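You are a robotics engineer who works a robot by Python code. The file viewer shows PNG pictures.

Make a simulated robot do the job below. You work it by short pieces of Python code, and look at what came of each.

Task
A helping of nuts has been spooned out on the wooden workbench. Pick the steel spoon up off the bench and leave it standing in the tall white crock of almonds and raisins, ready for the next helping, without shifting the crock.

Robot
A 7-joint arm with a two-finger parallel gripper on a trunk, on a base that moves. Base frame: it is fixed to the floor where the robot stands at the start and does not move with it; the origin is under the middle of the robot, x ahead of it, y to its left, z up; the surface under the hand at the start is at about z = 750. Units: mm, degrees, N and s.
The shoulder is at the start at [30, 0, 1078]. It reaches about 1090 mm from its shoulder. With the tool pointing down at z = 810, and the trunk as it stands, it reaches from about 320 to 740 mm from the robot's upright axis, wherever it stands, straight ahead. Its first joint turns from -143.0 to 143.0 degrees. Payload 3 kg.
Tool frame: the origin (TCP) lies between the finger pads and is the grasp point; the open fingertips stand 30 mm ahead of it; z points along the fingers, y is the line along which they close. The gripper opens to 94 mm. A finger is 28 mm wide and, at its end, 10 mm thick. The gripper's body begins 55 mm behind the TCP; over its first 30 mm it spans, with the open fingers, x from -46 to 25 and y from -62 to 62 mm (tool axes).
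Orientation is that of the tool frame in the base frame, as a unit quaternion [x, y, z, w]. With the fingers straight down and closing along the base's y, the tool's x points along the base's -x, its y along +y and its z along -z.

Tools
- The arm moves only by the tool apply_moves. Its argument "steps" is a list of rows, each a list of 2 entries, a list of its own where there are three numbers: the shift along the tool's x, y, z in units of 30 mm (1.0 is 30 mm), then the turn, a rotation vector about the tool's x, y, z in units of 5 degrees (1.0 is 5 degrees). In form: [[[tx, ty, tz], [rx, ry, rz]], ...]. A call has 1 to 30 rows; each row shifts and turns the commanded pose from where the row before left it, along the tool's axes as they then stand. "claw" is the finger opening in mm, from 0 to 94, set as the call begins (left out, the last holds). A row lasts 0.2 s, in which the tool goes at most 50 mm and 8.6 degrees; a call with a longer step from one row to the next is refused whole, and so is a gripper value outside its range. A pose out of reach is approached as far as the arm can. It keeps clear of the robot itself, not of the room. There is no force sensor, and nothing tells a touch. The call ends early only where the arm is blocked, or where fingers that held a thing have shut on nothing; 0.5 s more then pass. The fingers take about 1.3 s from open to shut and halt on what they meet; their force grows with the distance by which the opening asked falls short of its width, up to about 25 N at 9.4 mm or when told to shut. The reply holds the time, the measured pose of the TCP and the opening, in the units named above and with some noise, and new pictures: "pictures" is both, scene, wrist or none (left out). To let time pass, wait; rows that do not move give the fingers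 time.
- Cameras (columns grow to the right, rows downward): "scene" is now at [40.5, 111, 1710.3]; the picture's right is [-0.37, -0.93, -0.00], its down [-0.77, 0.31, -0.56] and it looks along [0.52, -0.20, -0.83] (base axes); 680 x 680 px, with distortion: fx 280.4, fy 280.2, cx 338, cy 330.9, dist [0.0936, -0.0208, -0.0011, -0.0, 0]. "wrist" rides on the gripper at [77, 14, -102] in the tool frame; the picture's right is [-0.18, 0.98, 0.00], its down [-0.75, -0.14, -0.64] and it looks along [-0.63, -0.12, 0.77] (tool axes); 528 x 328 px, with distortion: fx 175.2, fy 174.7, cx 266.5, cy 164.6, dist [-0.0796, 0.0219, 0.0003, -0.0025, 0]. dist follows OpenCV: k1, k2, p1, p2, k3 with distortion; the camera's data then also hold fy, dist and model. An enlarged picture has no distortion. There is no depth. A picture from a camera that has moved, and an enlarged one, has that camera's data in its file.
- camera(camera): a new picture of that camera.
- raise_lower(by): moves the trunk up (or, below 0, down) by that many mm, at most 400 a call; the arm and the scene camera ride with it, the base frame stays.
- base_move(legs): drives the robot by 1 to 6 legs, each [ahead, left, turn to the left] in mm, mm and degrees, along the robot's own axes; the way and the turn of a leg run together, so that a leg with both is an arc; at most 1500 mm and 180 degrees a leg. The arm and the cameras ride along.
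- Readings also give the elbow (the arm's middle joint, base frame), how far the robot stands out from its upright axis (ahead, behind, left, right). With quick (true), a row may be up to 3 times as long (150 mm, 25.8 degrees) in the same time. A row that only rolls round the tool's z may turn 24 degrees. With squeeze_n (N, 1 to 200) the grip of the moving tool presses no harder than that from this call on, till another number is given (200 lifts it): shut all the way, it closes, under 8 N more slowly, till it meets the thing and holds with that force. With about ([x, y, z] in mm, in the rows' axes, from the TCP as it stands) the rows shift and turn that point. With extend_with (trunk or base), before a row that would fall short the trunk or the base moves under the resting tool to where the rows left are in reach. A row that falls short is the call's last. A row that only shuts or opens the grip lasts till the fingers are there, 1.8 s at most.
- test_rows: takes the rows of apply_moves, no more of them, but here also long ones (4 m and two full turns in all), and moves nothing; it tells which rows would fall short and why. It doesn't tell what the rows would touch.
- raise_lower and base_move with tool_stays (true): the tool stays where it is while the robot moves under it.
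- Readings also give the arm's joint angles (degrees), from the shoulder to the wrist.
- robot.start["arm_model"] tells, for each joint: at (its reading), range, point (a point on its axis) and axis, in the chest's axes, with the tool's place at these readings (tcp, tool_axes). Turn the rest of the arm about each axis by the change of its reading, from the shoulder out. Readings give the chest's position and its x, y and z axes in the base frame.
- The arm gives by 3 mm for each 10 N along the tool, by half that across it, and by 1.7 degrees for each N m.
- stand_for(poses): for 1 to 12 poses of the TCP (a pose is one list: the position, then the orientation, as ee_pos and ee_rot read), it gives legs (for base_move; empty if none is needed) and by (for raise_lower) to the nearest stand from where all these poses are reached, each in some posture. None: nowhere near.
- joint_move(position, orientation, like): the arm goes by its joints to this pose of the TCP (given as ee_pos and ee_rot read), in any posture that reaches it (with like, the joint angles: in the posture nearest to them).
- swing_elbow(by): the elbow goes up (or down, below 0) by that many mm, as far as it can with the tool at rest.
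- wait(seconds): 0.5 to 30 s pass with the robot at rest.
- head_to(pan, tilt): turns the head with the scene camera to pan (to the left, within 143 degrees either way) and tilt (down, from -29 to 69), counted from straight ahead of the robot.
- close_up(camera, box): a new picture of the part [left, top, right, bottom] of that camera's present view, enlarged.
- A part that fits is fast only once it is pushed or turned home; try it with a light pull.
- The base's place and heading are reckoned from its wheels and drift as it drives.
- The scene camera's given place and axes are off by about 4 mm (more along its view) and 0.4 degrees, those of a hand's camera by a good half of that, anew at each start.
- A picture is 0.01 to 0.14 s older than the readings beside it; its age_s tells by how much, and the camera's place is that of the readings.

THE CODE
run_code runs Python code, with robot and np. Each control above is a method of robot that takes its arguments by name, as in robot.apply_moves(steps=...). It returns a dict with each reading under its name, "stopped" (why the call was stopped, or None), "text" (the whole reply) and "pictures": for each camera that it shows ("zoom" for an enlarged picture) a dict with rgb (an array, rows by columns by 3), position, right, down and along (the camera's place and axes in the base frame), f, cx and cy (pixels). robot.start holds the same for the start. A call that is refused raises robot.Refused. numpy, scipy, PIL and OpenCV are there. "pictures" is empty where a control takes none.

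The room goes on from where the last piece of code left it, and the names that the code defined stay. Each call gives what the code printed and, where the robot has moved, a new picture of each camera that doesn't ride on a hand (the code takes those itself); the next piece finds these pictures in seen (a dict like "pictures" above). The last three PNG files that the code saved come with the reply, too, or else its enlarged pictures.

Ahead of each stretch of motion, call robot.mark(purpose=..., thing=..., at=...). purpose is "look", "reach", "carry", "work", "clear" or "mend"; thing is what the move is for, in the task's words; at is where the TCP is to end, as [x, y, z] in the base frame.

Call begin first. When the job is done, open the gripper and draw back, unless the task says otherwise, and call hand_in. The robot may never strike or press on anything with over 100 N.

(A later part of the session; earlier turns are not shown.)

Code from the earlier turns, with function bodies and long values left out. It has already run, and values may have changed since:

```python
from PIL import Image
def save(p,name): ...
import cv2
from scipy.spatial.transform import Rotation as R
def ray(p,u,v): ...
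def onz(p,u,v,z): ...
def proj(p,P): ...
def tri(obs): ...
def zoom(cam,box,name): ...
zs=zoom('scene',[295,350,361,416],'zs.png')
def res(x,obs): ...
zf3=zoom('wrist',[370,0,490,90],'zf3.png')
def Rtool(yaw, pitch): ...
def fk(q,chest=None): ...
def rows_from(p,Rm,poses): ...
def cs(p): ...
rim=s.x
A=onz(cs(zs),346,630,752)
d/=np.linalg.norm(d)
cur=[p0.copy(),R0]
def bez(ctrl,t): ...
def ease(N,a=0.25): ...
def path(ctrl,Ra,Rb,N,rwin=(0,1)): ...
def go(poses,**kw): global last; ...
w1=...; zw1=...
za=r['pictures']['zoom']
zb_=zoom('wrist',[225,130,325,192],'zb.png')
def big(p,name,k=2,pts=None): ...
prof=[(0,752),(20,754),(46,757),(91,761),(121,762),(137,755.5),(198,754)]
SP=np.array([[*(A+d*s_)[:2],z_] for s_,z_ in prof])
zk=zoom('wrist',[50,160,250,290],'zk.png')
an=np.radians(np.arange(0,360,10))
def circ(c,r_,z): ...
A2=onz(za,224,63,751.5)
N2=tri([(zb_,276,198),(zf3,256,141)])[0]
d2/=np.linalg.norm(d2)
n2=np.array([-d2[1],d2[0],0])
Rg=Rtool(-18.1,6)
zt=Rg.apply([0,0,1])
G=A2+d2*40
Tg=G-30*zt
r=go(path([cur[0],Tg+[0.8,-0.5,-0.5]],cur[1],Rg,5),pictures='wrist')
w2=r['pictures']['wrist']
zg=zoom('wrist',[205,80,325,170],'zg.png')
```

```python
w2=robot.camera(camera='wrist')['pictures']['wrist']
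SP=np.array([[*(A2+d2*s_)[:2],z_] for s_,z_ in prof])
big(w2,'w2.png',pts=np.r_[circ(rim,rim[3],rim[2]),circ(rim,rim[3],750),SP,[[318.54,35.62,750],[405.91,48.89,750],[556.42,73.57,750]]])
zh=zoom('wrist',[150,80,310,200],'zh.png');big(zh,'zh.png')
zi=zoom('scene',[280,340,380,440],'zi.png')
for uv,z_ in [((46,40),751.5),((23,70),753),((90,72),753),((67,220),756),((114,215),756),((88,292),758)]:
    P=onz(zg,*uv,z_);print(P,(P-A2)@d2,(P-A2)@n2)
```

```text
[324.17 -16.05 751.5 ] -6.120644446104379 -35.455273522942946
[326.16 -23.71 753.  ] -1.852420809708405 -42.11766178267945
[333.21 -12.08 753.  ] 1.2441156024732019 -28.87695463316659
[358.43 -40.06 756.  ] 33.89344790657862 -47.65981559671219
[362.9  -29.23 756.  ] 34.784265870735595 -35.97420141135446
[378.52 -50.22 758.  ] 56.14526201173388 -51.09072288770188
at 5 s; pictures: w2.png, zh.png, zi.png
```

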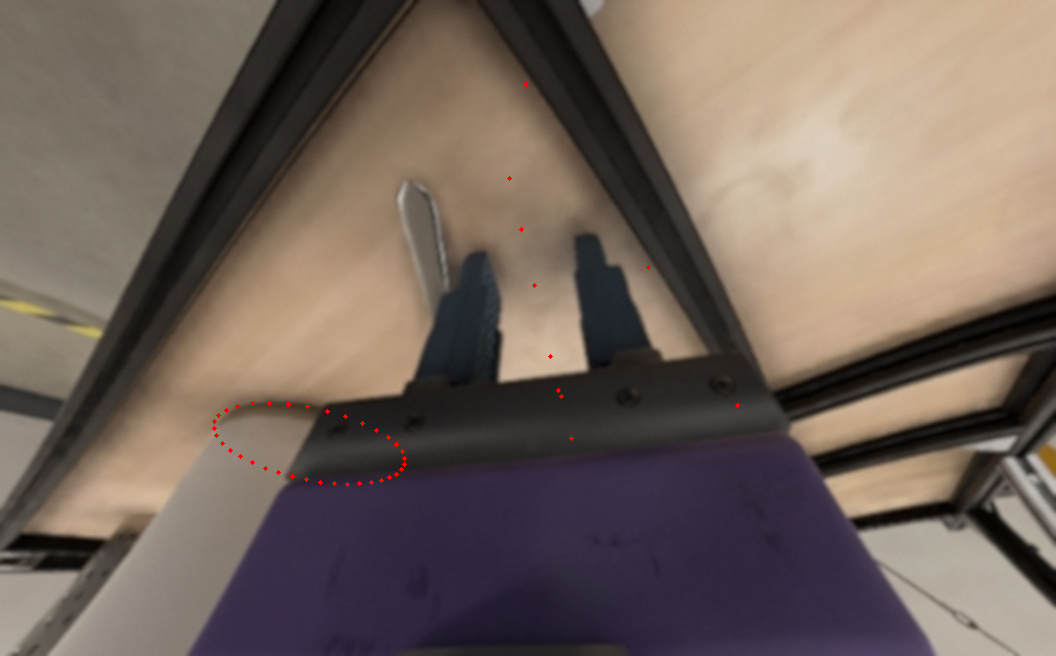

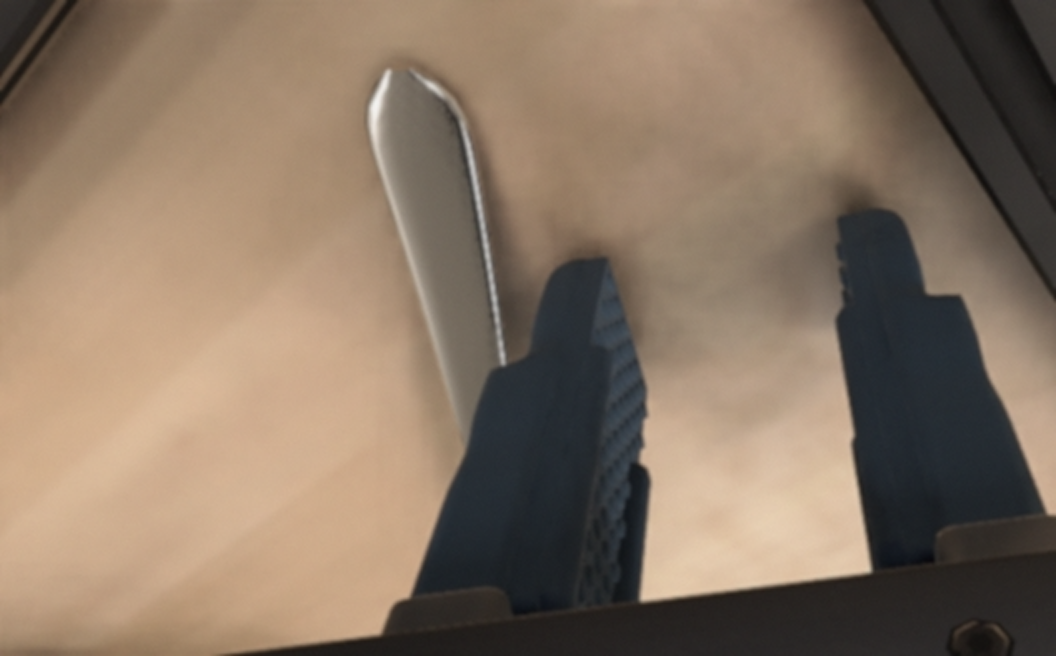

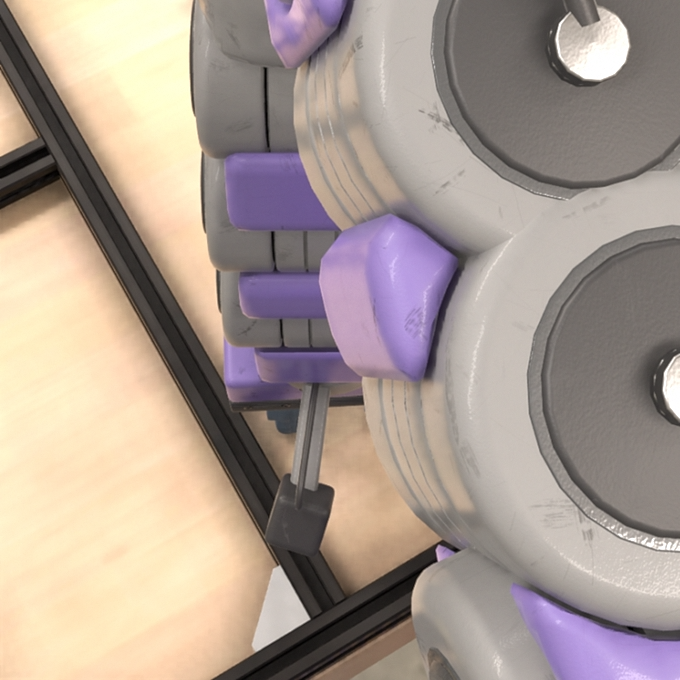

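```python
A3=onz(zg,46,40,751.5);M3=(onz(zg,67,220,756)+onz(zg,114,215,756))/2
d3=M3-A3;d3[2]=0;d3/=np.linalg.norm(d3);n3=np.array([-d3[1],d3[0],0]);yaw3=np.degrees(np.arctan2(d3[1],d3[0]));print(yaw3)
Rg=Rtool(yaw3,6);zt=Rg.apply([0,0,1])
G=A3+d3*42;G[2]=752.5;Tg=G-30*zt;H=Tg+[0,0,20];print(Tg)
ps=path([cur[0],cur[0]+[0,0,28],H+[3,8,8],H],cur[1],Rg,6,rwin=(0.15,0.95))
for P,Q in ps: print(P)
t=robot.test_rows(steps=rows_from(*cur,ps))['text'];print(t)
if t.startswith('every'):
    robot.mark(purpose='mend',thing='steel spoon',at=Tg.tolist())
    r=go(ps,pictures='wrist');w3=r['pictures']['wrist']
    SP=np.array([[*(A3+d3*s_)[:2],z_] for s_,z_ in prof])
    big(w3,'w3.png',pts=SP)
    zg3=zoom('wrist',[185,80,345,190],'zg3.png');big(zg3,'zg3.png',pts=SP)
```

```text
-26.996402652824727
[358.8  -33.7  782.34]
[376.72   3.61 785.91]
[374.72  -0.34 797.18]
[370.4   -8.99 804.45]
[365.14 -19.72 806.8 ]
[360.1  -30.54 804.54]
[358.8  -33.7  802.34]
every row is in reach
clock: 6.9
ee_pos: [358.3, -32.8, 804.5]
ee_rot: [0.231, 0.972, -0.013, 0.05]
gripper_width: 35.6
joint angles: [3.6, 20.6, 6.7, 35.4, 14.9, -10.2, -2.2]
elbow: [405.1, -59.7, 1250.3]
joints allow a turn about the tool's z of: [240.0, -280.0]
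trunk travel left (down, up): [-170.0, 220.0]
robot x, y, heading: [-1.9, 0.4, -0.0]
stands out: [480.0, 265.0, 235.0, 235.0]
chest position: [3.4, 0.6, 1162.4]
chest axes: [[1.0, 0.0, -0.0022], [0.0, 1.0, -0.0002], [0.0022, 0.0002, 1.0]]
head pan, tilt: [-21.7, 56.1]
err [-0.5   0.9   2.16] [-0.07  0.13  0.25] None
at 7 s; pictures: scene, w3.png, zg3.png
```

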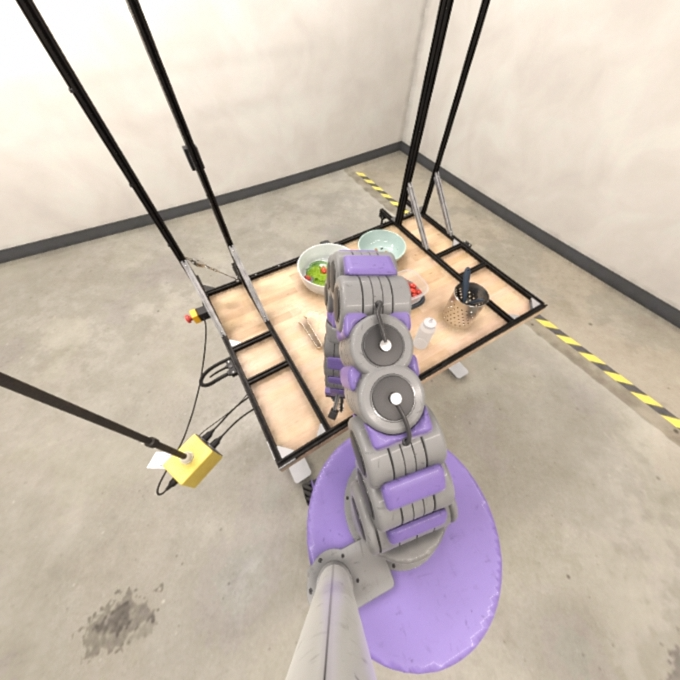

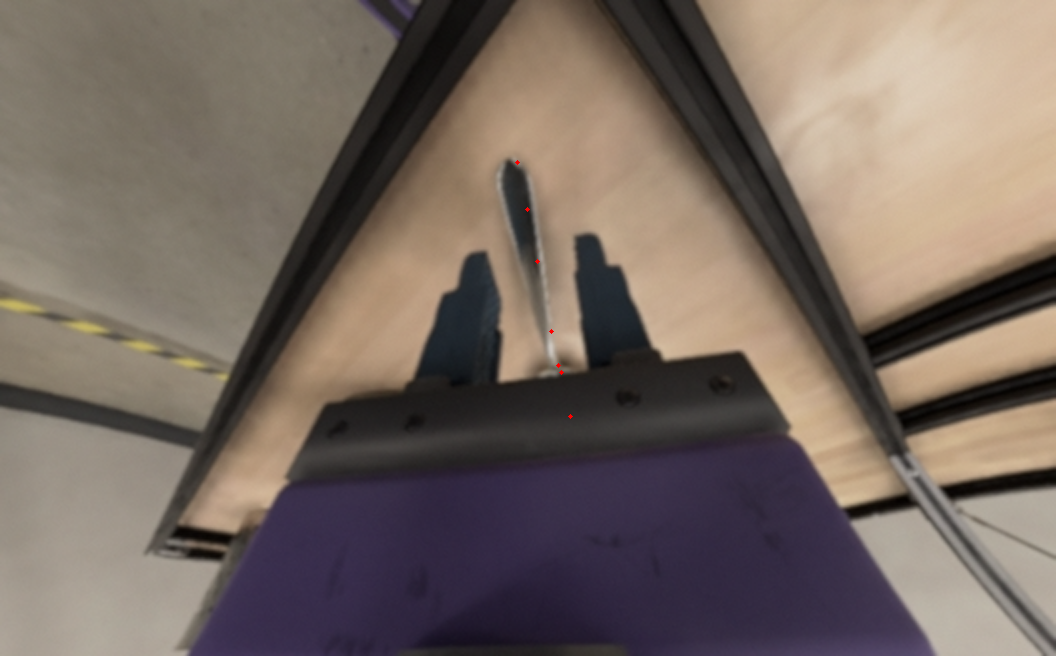

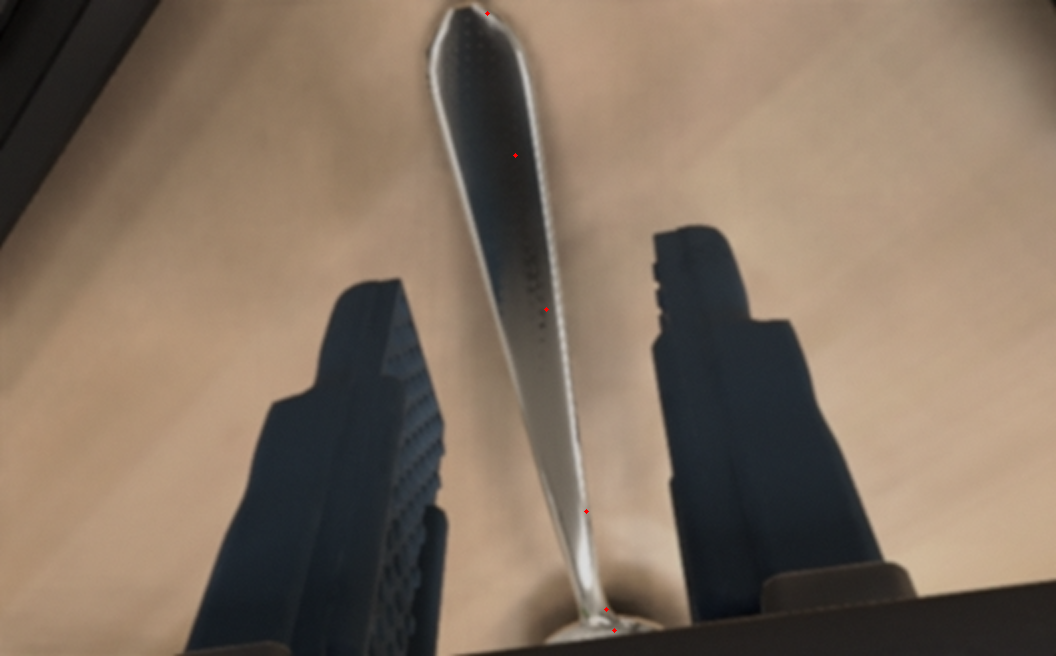

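```python
def ortho(p,z,xr=(280,520),yr=(-220,260),k=1.5):
    xs=np.arange(xr[0],xr[1],1/k);ys=np.arange(yr[0],yr[1],1/k)
    Y,X=np.meshgrid(ys,xs);uv=proj(p,np.c_[X.ravel(),Y.ravel(),np.full(X.size,z)]).reshape(*X.shape,2).astype(np.float32)
    return cv2.remap(p['rgb'],uv[...,0],uv[...,1],cv2.INTER_CUBIC)
ims=[ortho(p,750,k=2) for p in (w1,w2,w3)]
Image.fromarray(np.vstack(ims)).save('o.png')
g=[cv2.cvtColor(i,cv2.COLOR_RGB2GRAY) for i in ims]
Image.fromarray(np.dstack(g)).save('o2.png')
for uv,z_ in [((232,2),751.5),((214,32),753),((264,30),753),((246,155),757),((281,152),757),((278,260),763),((294,258),763),((301,315),757.4)]:
    P=onz(zg3,*uv,z_);print(P,(P-A3)@d3,(P-A3)@n3)
```

```text
[321.56 -17.92 751.5 ] -1.4804761378359552 -2.8501078531949746
[324.23 -26.79 753.  ] 4.928330527295485 -9.54068555672836
[332.47 -15.24 753.  ] 7.022018259168823 4.491650523426552
[359.98 -44.1  757.  ] 44.640925941231856 -8.73422823600321
[366.21 -34.2  757.  ] 45.69332569285063 2.915996034329984
[402.21 -62.32 763.  ] 90.53796275821544 -5.796308611561892
[405.15 -56.79 763.  ] 90.64470512281478 0.46696649210047925
[442.82 -79.11 757.4 ] 134.34422283884555 -2.323936930774253
at 7 s; pictures: o.png, o2.png
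```

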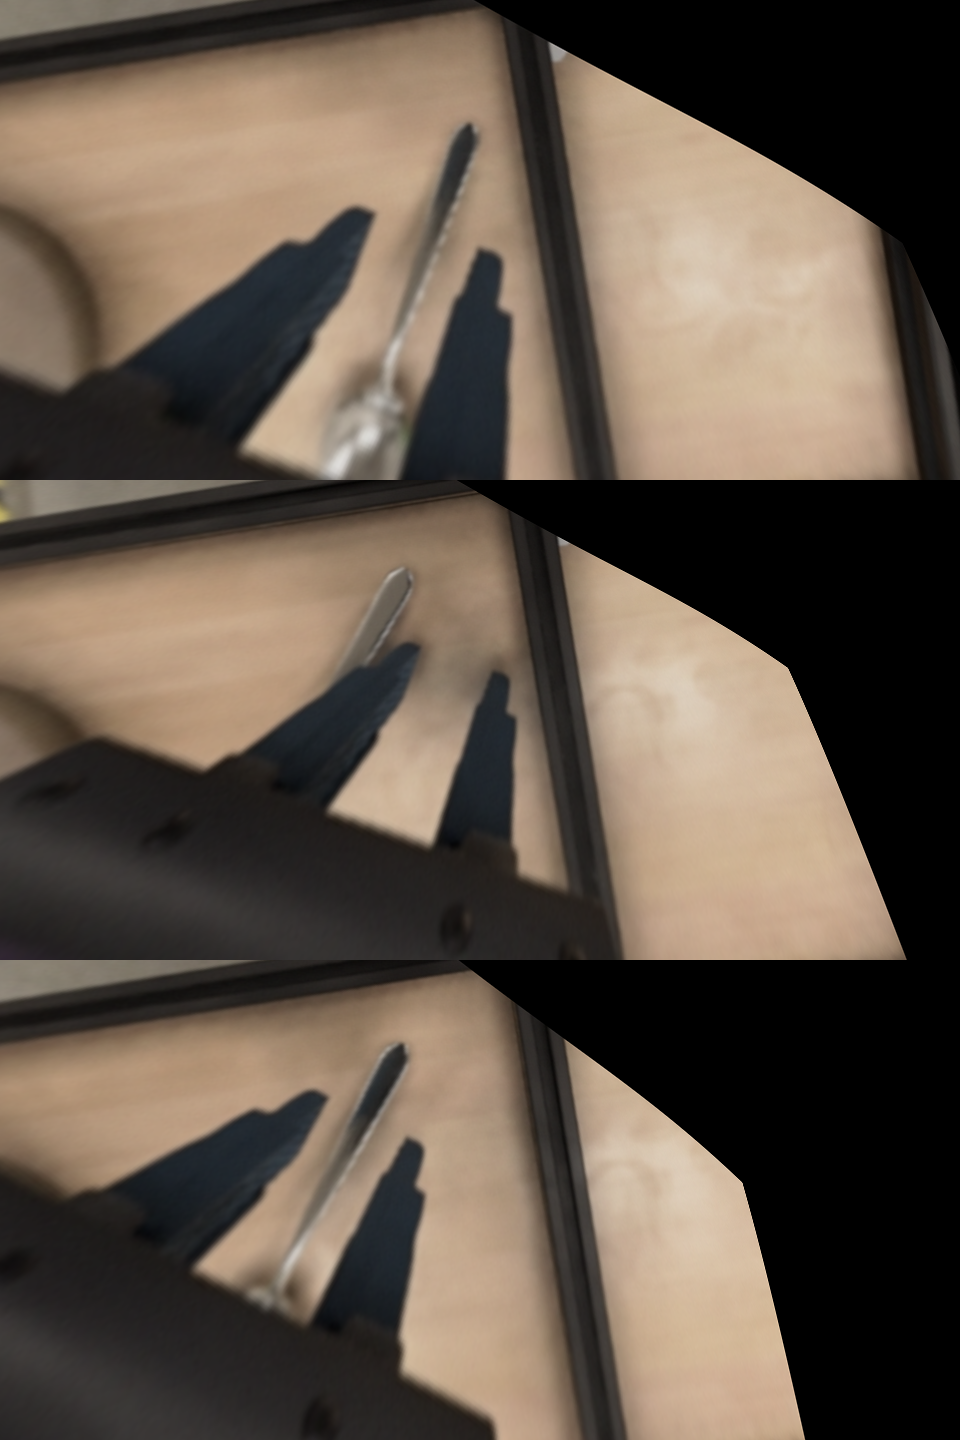

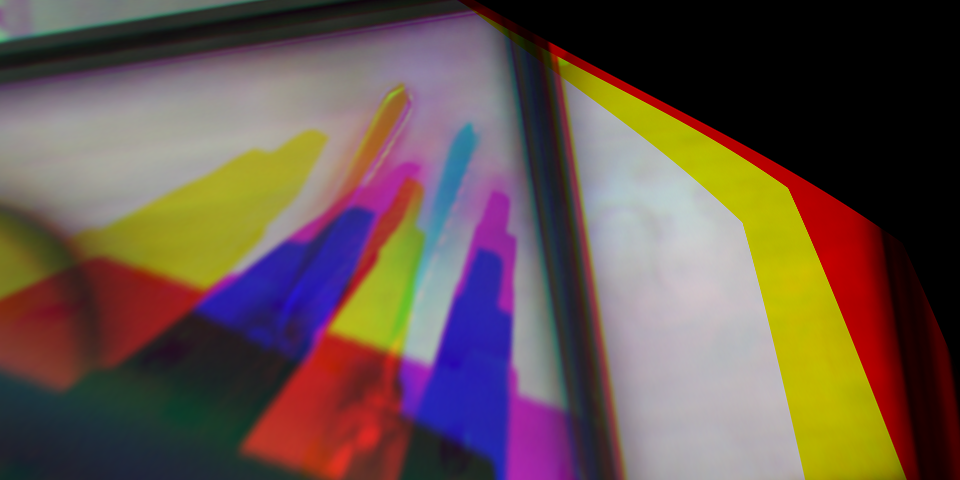

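```python
A4=A3-1.2*d3-2.6*n3
G=A4+d3*42;G[2]=752.5;Tg=G-30*zt;print(Tg)
robot.mark(purpose='reach',thing='steel spoon',at=Tg.tolist())
r=go(path([cur[0],Tg+[0.5,-0.6,-2.3]],cur[1],Rg,3),pictures='wrist')
zg4=zoom('wrist',[185,80,345,190],'zg4.png');big(zg4,'zg4.png',pts=np.array([[*(A4+d3*s_)[:2],z_] for s_,z_ in prof]))
```

```text
[356.55 -35.47 782.34]
clock: 8.0
ee_pos: [357.4, -36.2, 783.5]
ee_rot: [0.231, 0.972, -0.013, 0.05]
gripper_width: 35.6
joint angles: [3.6, 22.0, 7.5, 34.8, 13.4, -10.8, -2.5]
elbow: [406.6, -67.1, 1229.5]
joints allow a turn about the tool's z of: [230.0, -280.0]
trunk travel left (down, up): [-170.0, 220.0]
robot x, y, heading: [-1.9, 0.4, -0.0]
stands out: [484.0, 265.0, 235.0, 235.0]
chest position: [3.4, 0.6, 1162.5]
chest axes: [[1.0, 0.0, -0.0022], [0.0, 1.0, -0.0002], [0.0022, 0.0002, 1.0]]
head pan, tilt: [-21.7, 56.1]
err [ 0.35 -0.13  3.46] [-0.07  0.13  0.25] None
at 8 s; pictures: scene, zg4.png
```

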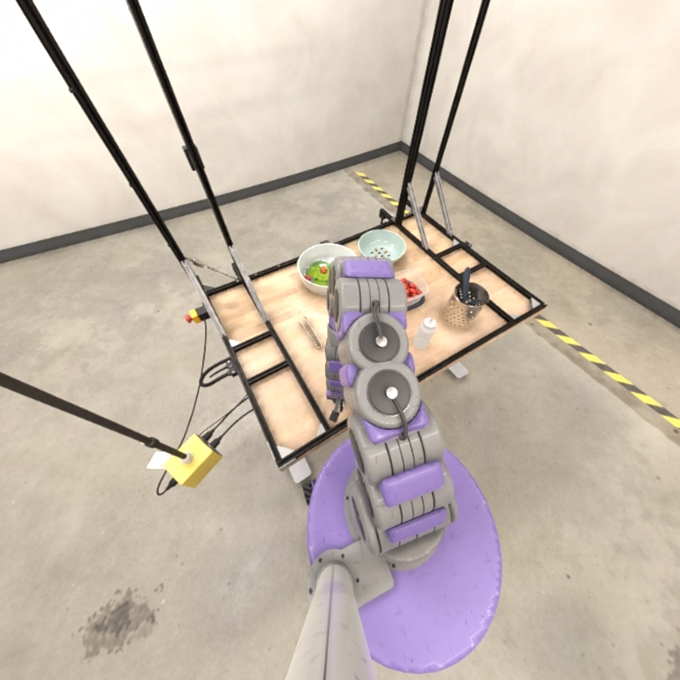

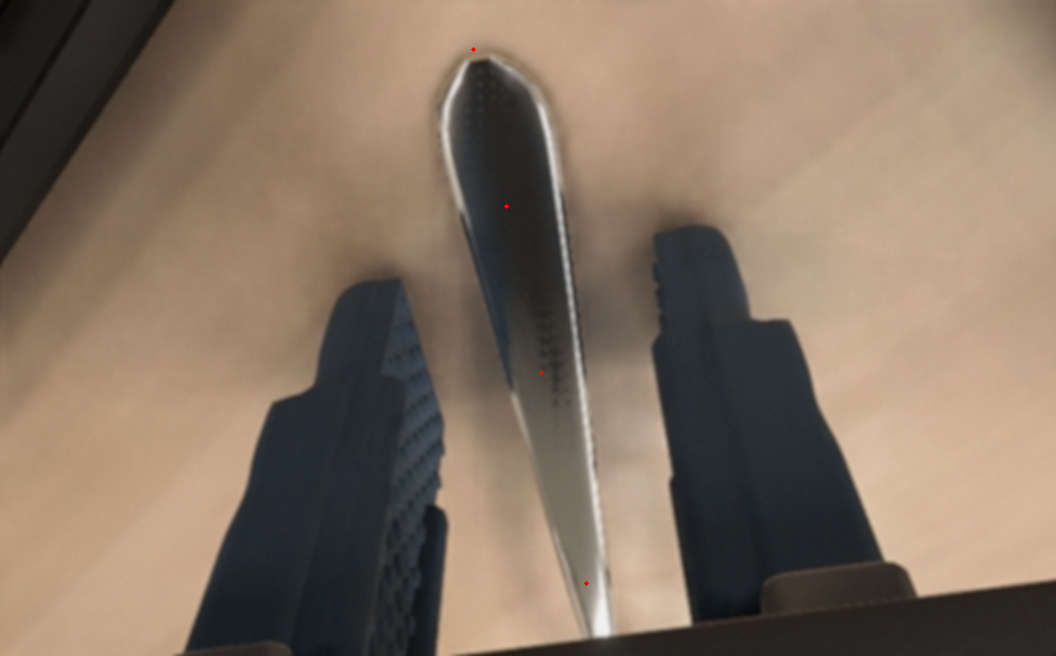

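```python
P=cur[0]+[0,0,-2]
r=go([(cur[0]+[0,0,-1.2],Rg),(P,Rg),(P,Rg),(P,Rg),(P,Rg)],claw=0,pictures='wrist')
zg5=zoom('wrist',[185,80,345,190],'zg5.png');big(zg5,'zg5.png')
```

```text
clock: 9.1
ee_pos: [357.4, -35.4, 781.6]
ee_rot: [0.231, 0.972, -0.013, 0.05]
gripper_width: 12.7
joint angles: [3.5, 22.1, 7.5, 34.7, 13.2, -10.8, -2.5]
elbow: [407.8, -67.7, 1227.5]
joints allow a turn about the tool's z of: [230.0, -280.0]
trunk travel left (down, up): [-170.0, 220.0]
robot x, y, heading: [-1.9, 0.4, -0.0]
stands out: [485.0, 265.0, 235.0, 235.0]
chest position: [3.3, 0.7, 1162.5]
chest axes: [[1.0, 0.0, -0.0021], [0.0, 1.0, -0.0003], [0.0021, 0.0003, 1.0]]
head pan, tilt: [-21.7, 56.1]
err [0.35 0.67 3.56] [-0.07  0.13  0.25] None
at 9 s; pictures: scene, zg5.png
```

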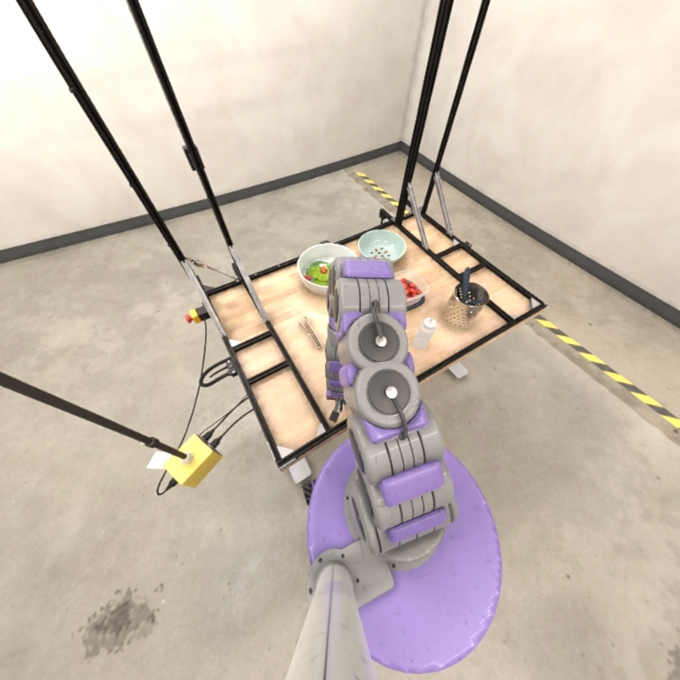

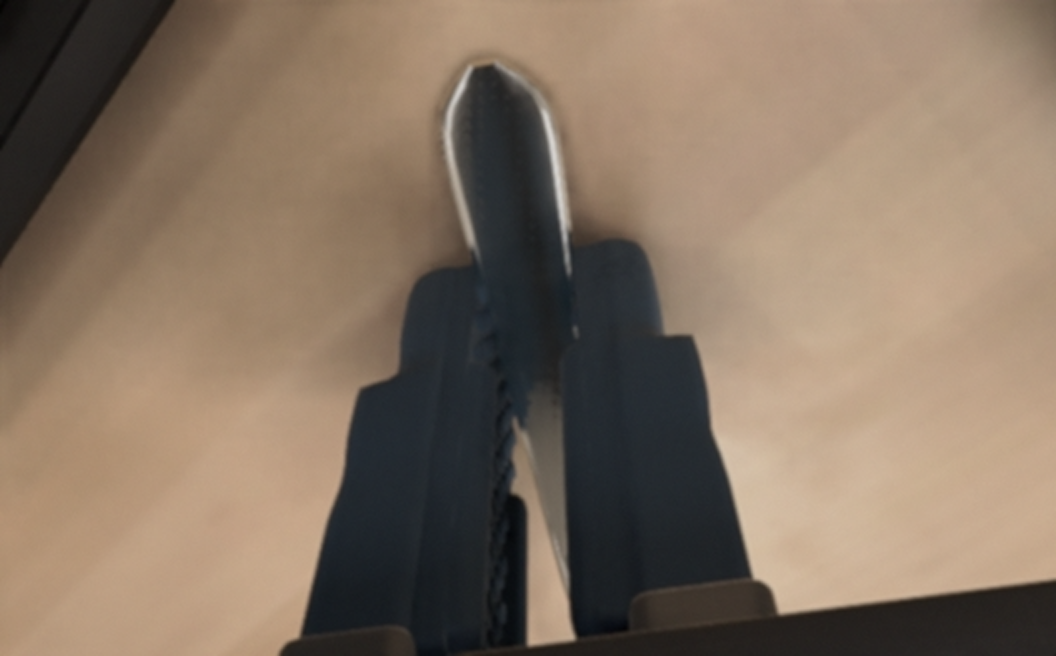

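```python
pg=np.array(last['ee_pos']);Rm=R.from_quat(last['ee_rot'])
prof=[(0,751.5),(20,754),(42,756.5),(89,763),(119,764),(134,757.4),(165,751),(195,754.6)]
A5=A4+0.8*d3+0.8*n3
ST=Rm.inv().apply(np.array([[*(A5+d3*s_)[:2],z_] for s_,z_ in prof])-pg);ST[:,1]=0;print(ST)
tipT=ST[-1]
def clear(ps):
    m=[]
    for P,Q in ps:
        S=P+Q.apply(ST);g_=S[2];S=np.r_[S,[g_-[0,0,155]]]
        dr=np.maximum(np.hypot(*(S[:,:2]-rim[:2]).T)-rim[3],0);dz=np.maximum(S[:,2]-rim[2],0)
        print(P,S[-2],np.hypot(dr,dz)[:-1].min().round(),np.hypot(dr,dz)[-1].round())
for yaw in (55,65,75,85):
    Rf=Rtool(yaw,-84);Pf=np.array([rim[0],rim[1],895])-Rf.apply(tipT)
    ps=path([cur[0],cur[0]+[10,0,130],Pf+[-40,150,60],Pf+[0,20,50],Pf],cur[1],Rf,23,rwin=(0.04,0.95))
    rows=rows_from(*cur,ps+[(Pf-[0,0,60],Rf),(Pf-[0,0,120],Rf)])
    print(yaw,max(np.linalg.norm(r_[1]) for r_ in rows)*5,robot.test_rows(steps=rows)['text'])
    if yaw==75: clear(ps)
```

```text
[[  41.69    0.     25.94]
 [  21.53    0.     25.51]
 [  -0.61    0.     25.3 ]
 [ -48.02    0.     23.68]
 [ -77.97    0.     25.78]
 [ -92.21    0.     33.89]
 [-122.38    0.     43.45]
 [-152.59    0.     42.97]]
55 7.35270587121455 every row is in reach
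65 7.713517642712113 every row is in reach
75 8.095012901550898 every row is in reach
[357.22 -36.07 780.16] [ 496.44 -107.    753.38] 69.0 150.0
[357.76 -36.11 786.54] [ 496.98 -107.04  759.76] 69.0 150.0
[358.78 -36.31 797.15] [ 498.31 -106.23  769.36] 70.0 149.0
[360.45 -36.82 811.98] [ 501.56 -100.2   777.32] 77.0 148.0
[362.95 -37.91 830.99] [504.95 -93.07 787.13] 85.0 146.0
[366.48 -39.92 854.1 ] [507.81 -85.48 798.6 ] 93.0 143.0
[370.68 -42.89 878.09] [509.26 -79.09 810.16] 97.0 138.0
[375.37 -46.8  901.85] [509.16 -74.55 821.47] 99.0 132.0
[380.52 -51.75 925.31] [507.57 -72.1  832.71] 100.0 124.0
[386.15 -57.87 948.39] [504.65 -72.04 844.04] 98.0 115.0
[392.26 -65.31 970.95] [500.56 -74.63 855.56] 93.0 105.0
[398.86 -74.28 992.8 ] [495.53 -80.17 867.3 ] 86.0 92.0
[ 405.98  -85.02 1013.67] [489.81 -88.98 879.18] 78.0 78.0
[ 413.63  -97.82 1033.13] [ 483.66 -101.39  890.95] 70.0 62.0
[ 421.8  -113.04 1050.52] [ 477.36 -117.76  902.13] 57.0 43.0
[ 430.4  -130.97 1064.83] [ 471.1  -138.36  911.79] 44.0 29.0
[ 439.17 -151.67 1074.47] [ 464.92 -163.2   918.47] 37.0 30.0
[ 447.17 -173.44 1077.36] [ 458.81 -190.22  920.15] 38.0 35.0
[ 452.76 -191.34 1073.65] [ 453.17 -213.3   916.65] 35.0 32.0
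[ 455.96 -203.89 1066.35] [ 449.03 -229.76  910.1 ] 28.0 26.0
[ 457.32 -211.14 1058.69] [ 450.39 -237.01  902.44] 20.0 18.0
[ 457.66 -214.39 1053.2 ] [ 450.73 -240.26  896.95] 15.0 13.0
[ 457.68 -215.25 1051.25] [ 450.75 -241.12  895.  ] 13.0 11.0
85 8.493754322091338 every row is in reach
at 9 s; pictures: scene
```

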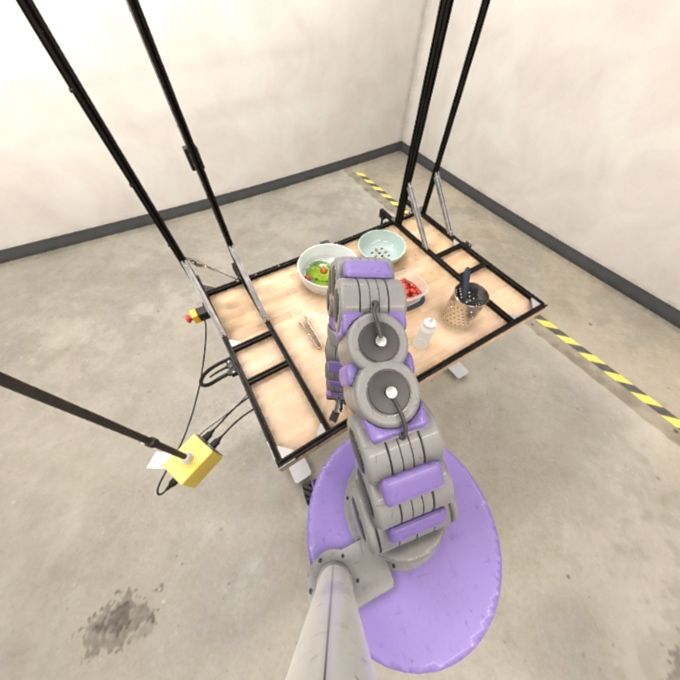

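```python
Rf=Rtool(70,-84);Pf=np.array([rim[0],rim[1],890])-Rf.apply(tipT)
ps=path([cur[0],cur[0]+[10,0,130],Pf+[-40,150,60],Pf+[0,20,50],Pf],cur[1],Rf,23,rwin=(0.04,0.95))
robot.mark(purpose='carry',thing='steel spoon',at=Pf.tolist())
r=go(ps,pictures='wrist');w6=r['pictures']['wrist']
def spoon_pts():
    return np.array(last['ee_pos'])+R.from_quat(last['ee_rot']).apply(ST)
big(w6,'w6.png',pts=np.r_[circ(rim,rim[3],rim[2]),spoon_pts()])
zg6=zoom('wrist',[185,80,345,190],'zg6.png');big(zg6,'zg6.png')
z6=zoom('scene',[310,270,470,430],'z6.png');big(cs(z6),'z6.png',k=1,pts=spoon_pts())
```

```text
clock: 14.0
ee_pos: [459.9, -215.2, 1048.7]
ee_rot: [-0.426, 0.608, -0.384, -0.55]
gripper_width: 12.7
joint angles: [24.0, 21.6, -29.6, 19.4, -31.6, 31.2, -31.9]
elbow: [433.1, 67.2, 1264.7]
joints allow a turn about the tool's z of: [200.0, -150.0]
trunk travel left (down, up): [-170.0, 220.0]
robot x, y, heading: [-1.9, 0.4, -0.0]
stands out: [599.0, 265.0, 235.0, 250.0]
chest position: [3.3, 1.6, 1164.0]
chest axes: [[1.0, 0.0, -0.0027], [0.0, 1.0, -0.0003], [0.0027, 0.0003, 1.0]]
head pan, tilt: [-21.7, 56.1]
err [-0.01  0.75  2.45] [-0.15  0.16 -0.05] None
at 14 s; pictures: scene, w6.png, zg6.png, z6.png
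```

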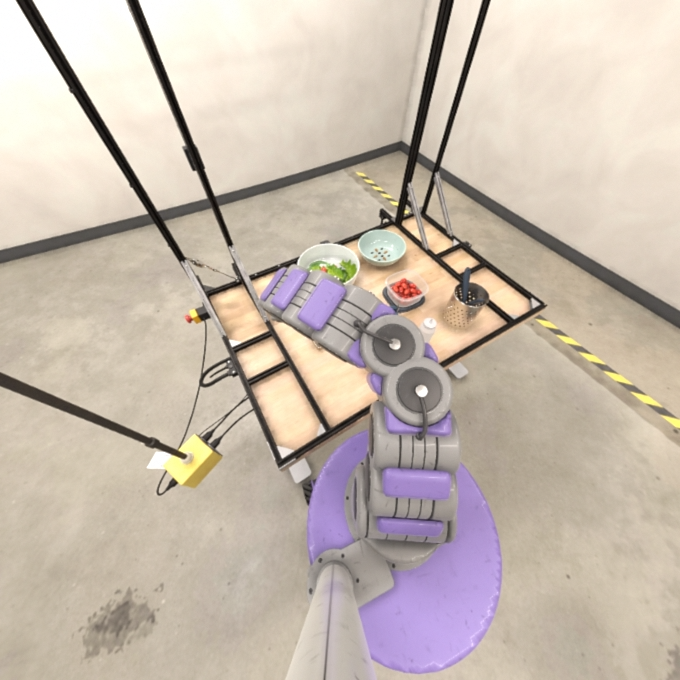

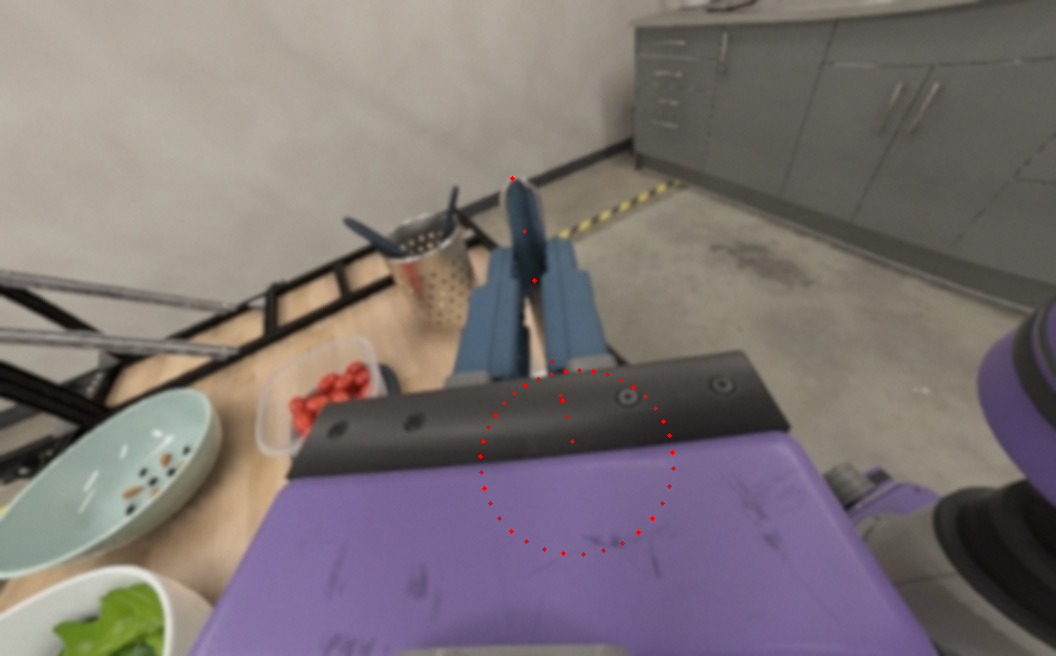

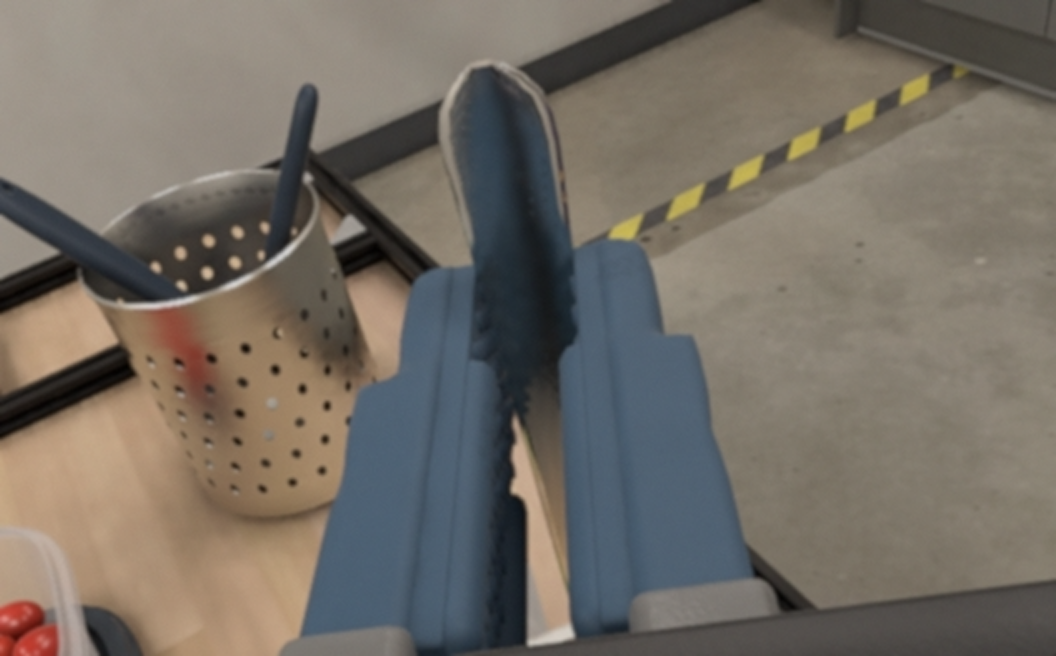

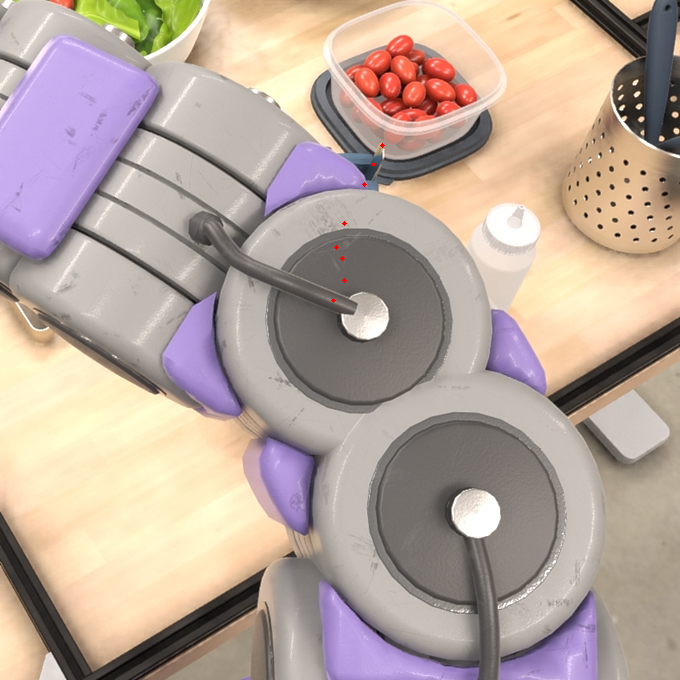

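```python
def look(tag):
    w=robot.camera(camera='wrist')['pictures']['wrist']
    big(w,f'w{tag}.png',pts=np.r_[circ(rim,rim[3],rim[2]),spoon_pts()])
    z=zoom('wrist',[185,80,345,190],f'zg{tag}.png');big(z,f'zg{tag}.png',pts=np.r_[circ(rim,rim[3],rim[2]),spoon_pts()])
    print('tip',spoon_pts()[-1]);return w,z
robot.mark(purpose='carry',thing='steel spoon into the crock',at=(Pf-[0,0,100]).tolist())
ps=[(Pf-[0,0,dz],Rf) for dz in (5,14,23,30,36,41,46,50)]
r=go(ps);w7,zg7=look(7)
```

```text
clock: 15.9
ee_pos: [460.2, -215.8, 998.6]
ee_rot: [-0.425, 0.608, -0.385, -0.55]
gripper_width: 12.7
joint angles: [27.0, 24.6, -29.6, 17.9, -35.8, 32.5, -27.0]
elbow: [444.9, 45.7, 1230.2]
joints allow a turn about the tool's z of: [200.0, -150.0]
trunk travel left (down, up): [-170.0, 220.0]
robot x, y, heading: [-1.9, 0.4, -0.0]
stands out: [599.0, 265.0, 235.0, 250.0]
chest position: [3.4, 1.5, 1164.0]
chest axes: [[1.0, 0.0, -0.0027], [0.0, 1.0, -0.0003], [0.0027, 0.0003, 1.0]]
head pan, tilt: [-21.7, 56.1]
err [0.29 0.15 2.35] [-0.29  0.06 -0.06] None
tip [ 450.84 -241.74  842.49]
at 16 s; pictures: scene, w7.png, zg7.png
```

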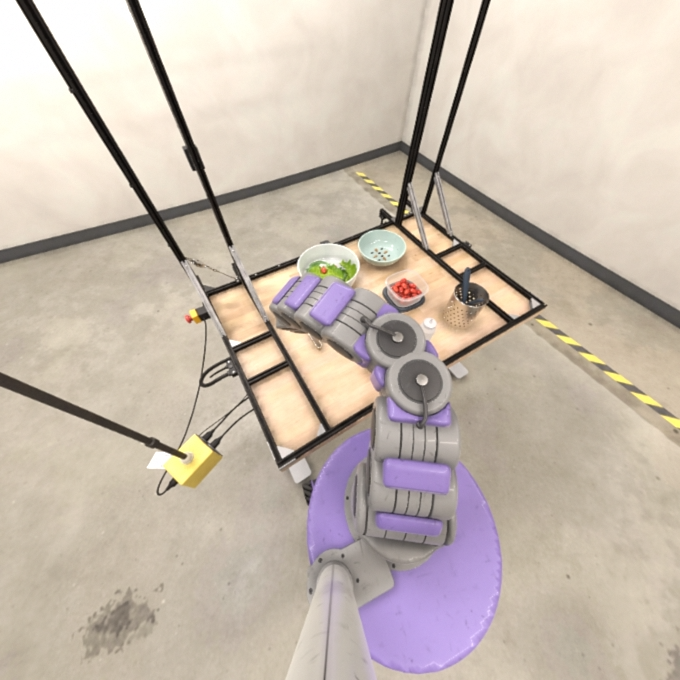

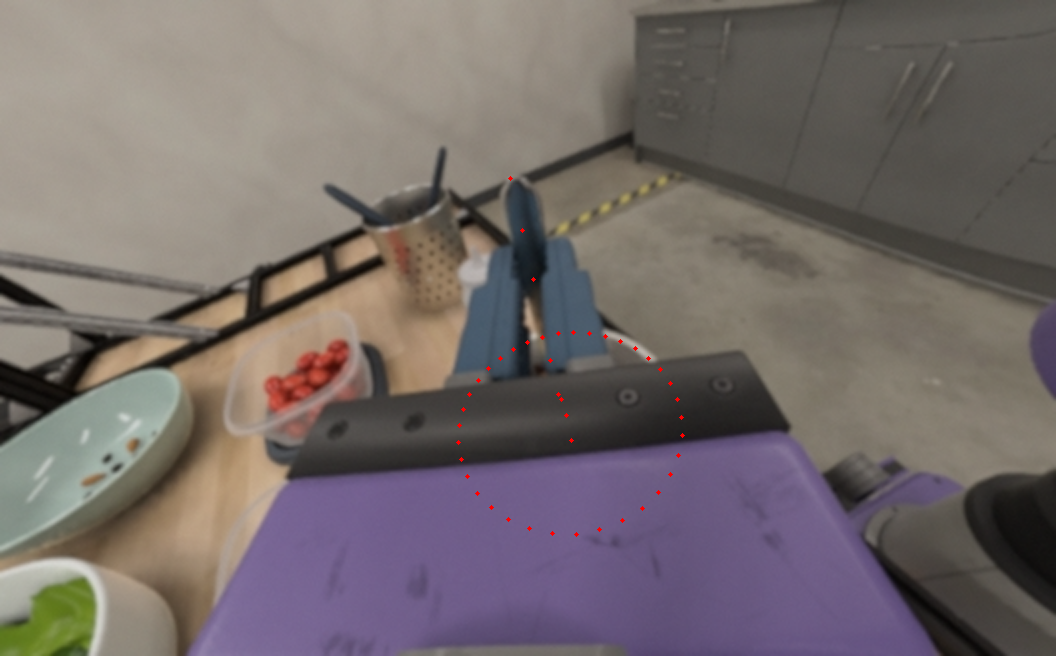

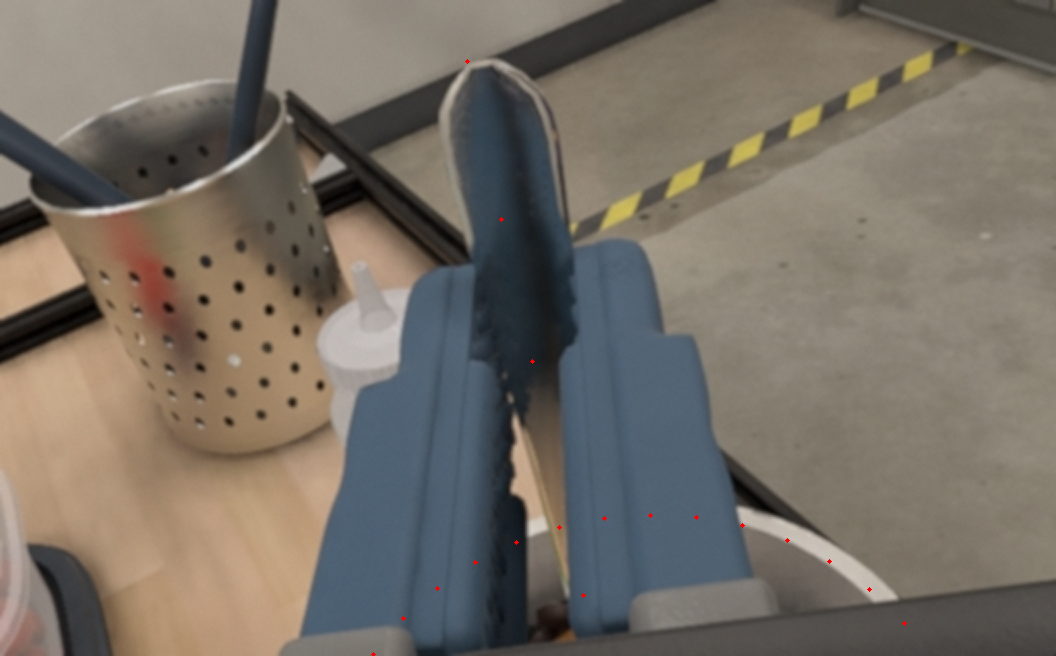

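```python
ps=[(Pf-[0,0,dz],Rf) for dz in (53,57,61,65,69,73,76)]
r=go(ps);w8,zg8=look(8)
```

```text
clock: 20.6
ee_pos: [459.8, -213.8, 972.3]
ee_rot: [-0.426, 0.608, -0.384, -0.549]
gripper_width: 12.7
joint angles: [28.3, 26.3, -29.2, 17.0, -38.7, 33.3, -24.7]
elbow: [450.3, 38.0, 1206.2]
joints allow a turn about the tool's z of: [200.0, -150.0]
trunk travel left (down, up): [-170.0, 220.0]
robot x, y, heading: [-1.9, 0.4, -0.0]
stands out: [599.0, 265.0, 235.0, 250.0]
chest position: [3.3, 1.6, 1164.0]
chest axes: [[1.0, 0.0, -0.0027], [0.0, 1.0, -0.0003], [0.0027, 0.0003, 1.0]]
head pan, tilt: [-21.7, 56.1]
err [-0.11  2.15  2.05] [-0.11  0.09 -0.01] None
tip [ 450.4  -239.25  816.11]
at 21 s; pictures: scene, w8.png, zg8.png
```

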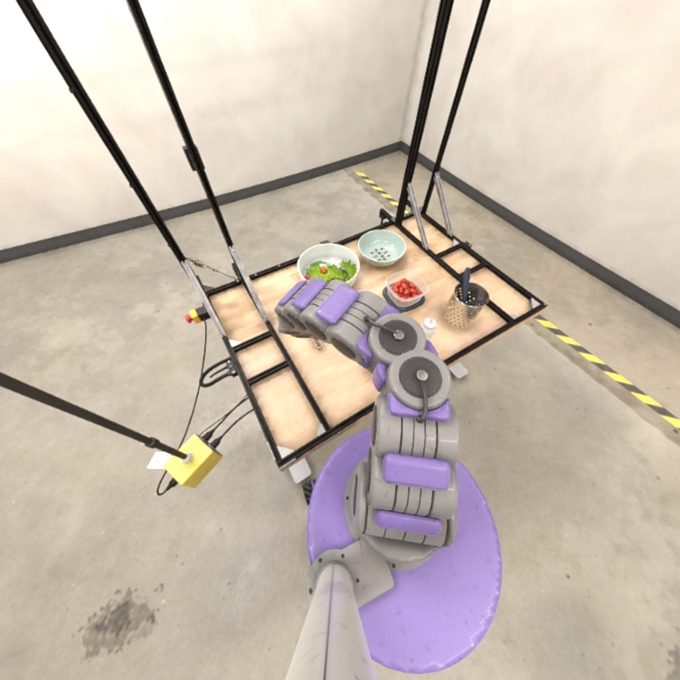

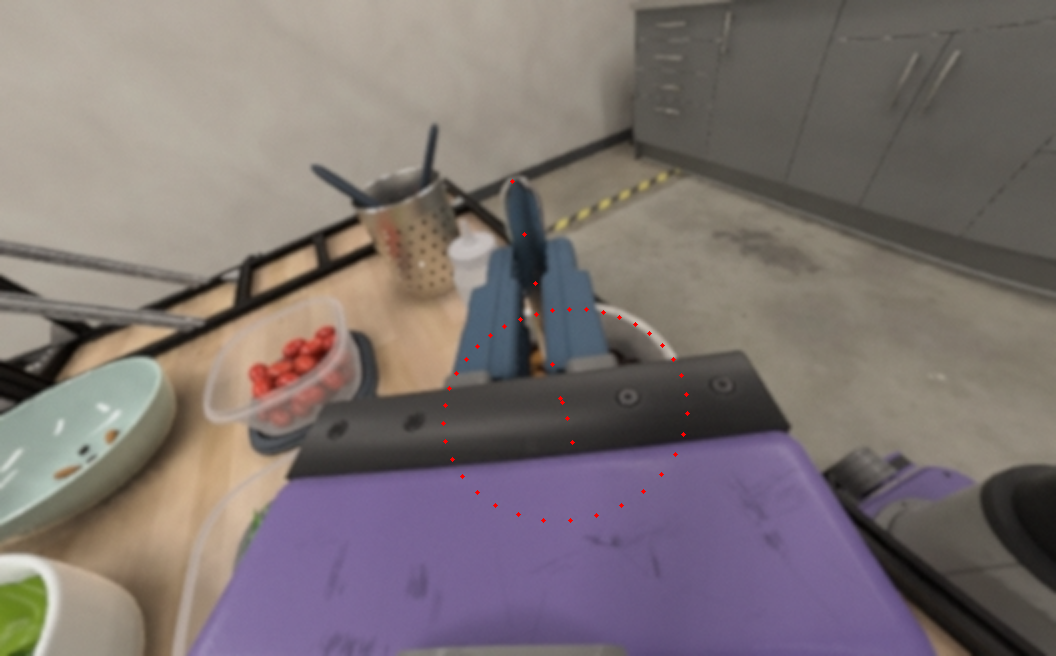

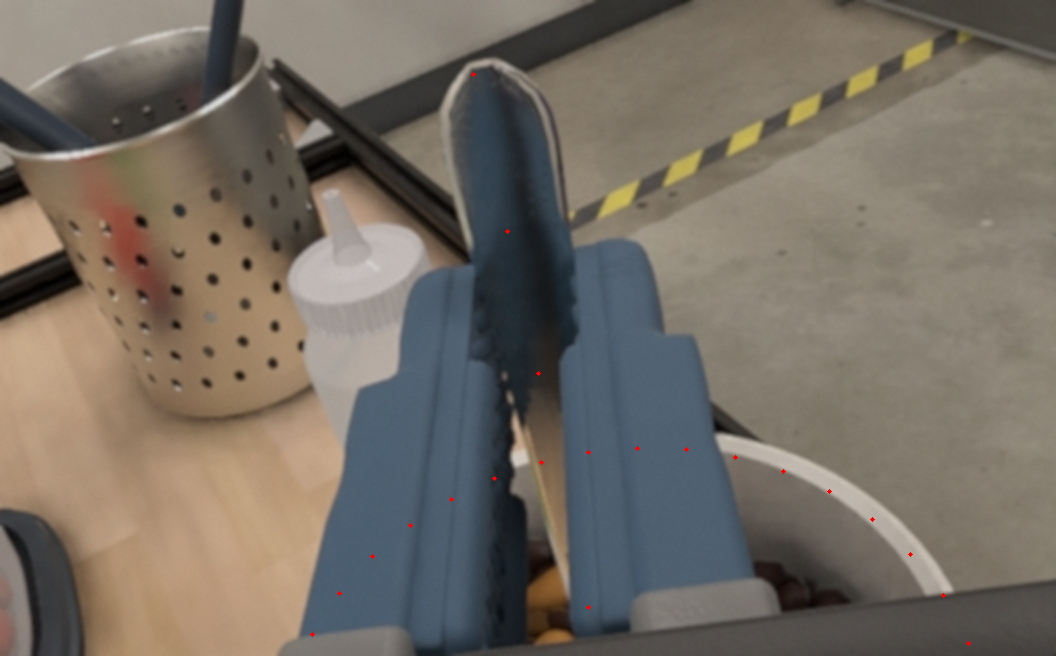

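```python
ps=[(Pf-[0,0,dz],Rf) for dz in (79,83,87,91,95,98,100)]
r=go(ps);w9,zg9=look(9)
```

```text
clock: 25.3
ee_pos: [459.3, -214.3, 948.8]
ee_rot: [-0.426, 0.607, -0.384, -0.55]
gripper_width: 12.8
joint angles: [25.0, 27.6, -25.8, 17.0, -43.1, 33.3, -22.0]
elbow: [459.7, 33.5, 1184.8]
joints allow a turn about the tool's z of: [190.0, -150.0]
trunk travel left (down, up): [-170.0, 220.0]
robot x, y, heading: [-1.9, 0.4, -0.0]
stands out: [600.0, 265.0, 235.0, 249.0]
chest position: [3.4, 1.9, 1163.8]
chest axes: [[1.0, -0.0003, -0.0028], [0.0003, 1.0, -0.0006], [0.0028, 0.0006, 1.0]]
head pan, tilt: [-21.7, 56.1]
err [-0.61  1.65  2.55] [-0.2   0.22 -0.  ] None
tip [ 449.54 -240.01  792.68]
at 26 s; pictures: scene, w9.png, zg9.png
```

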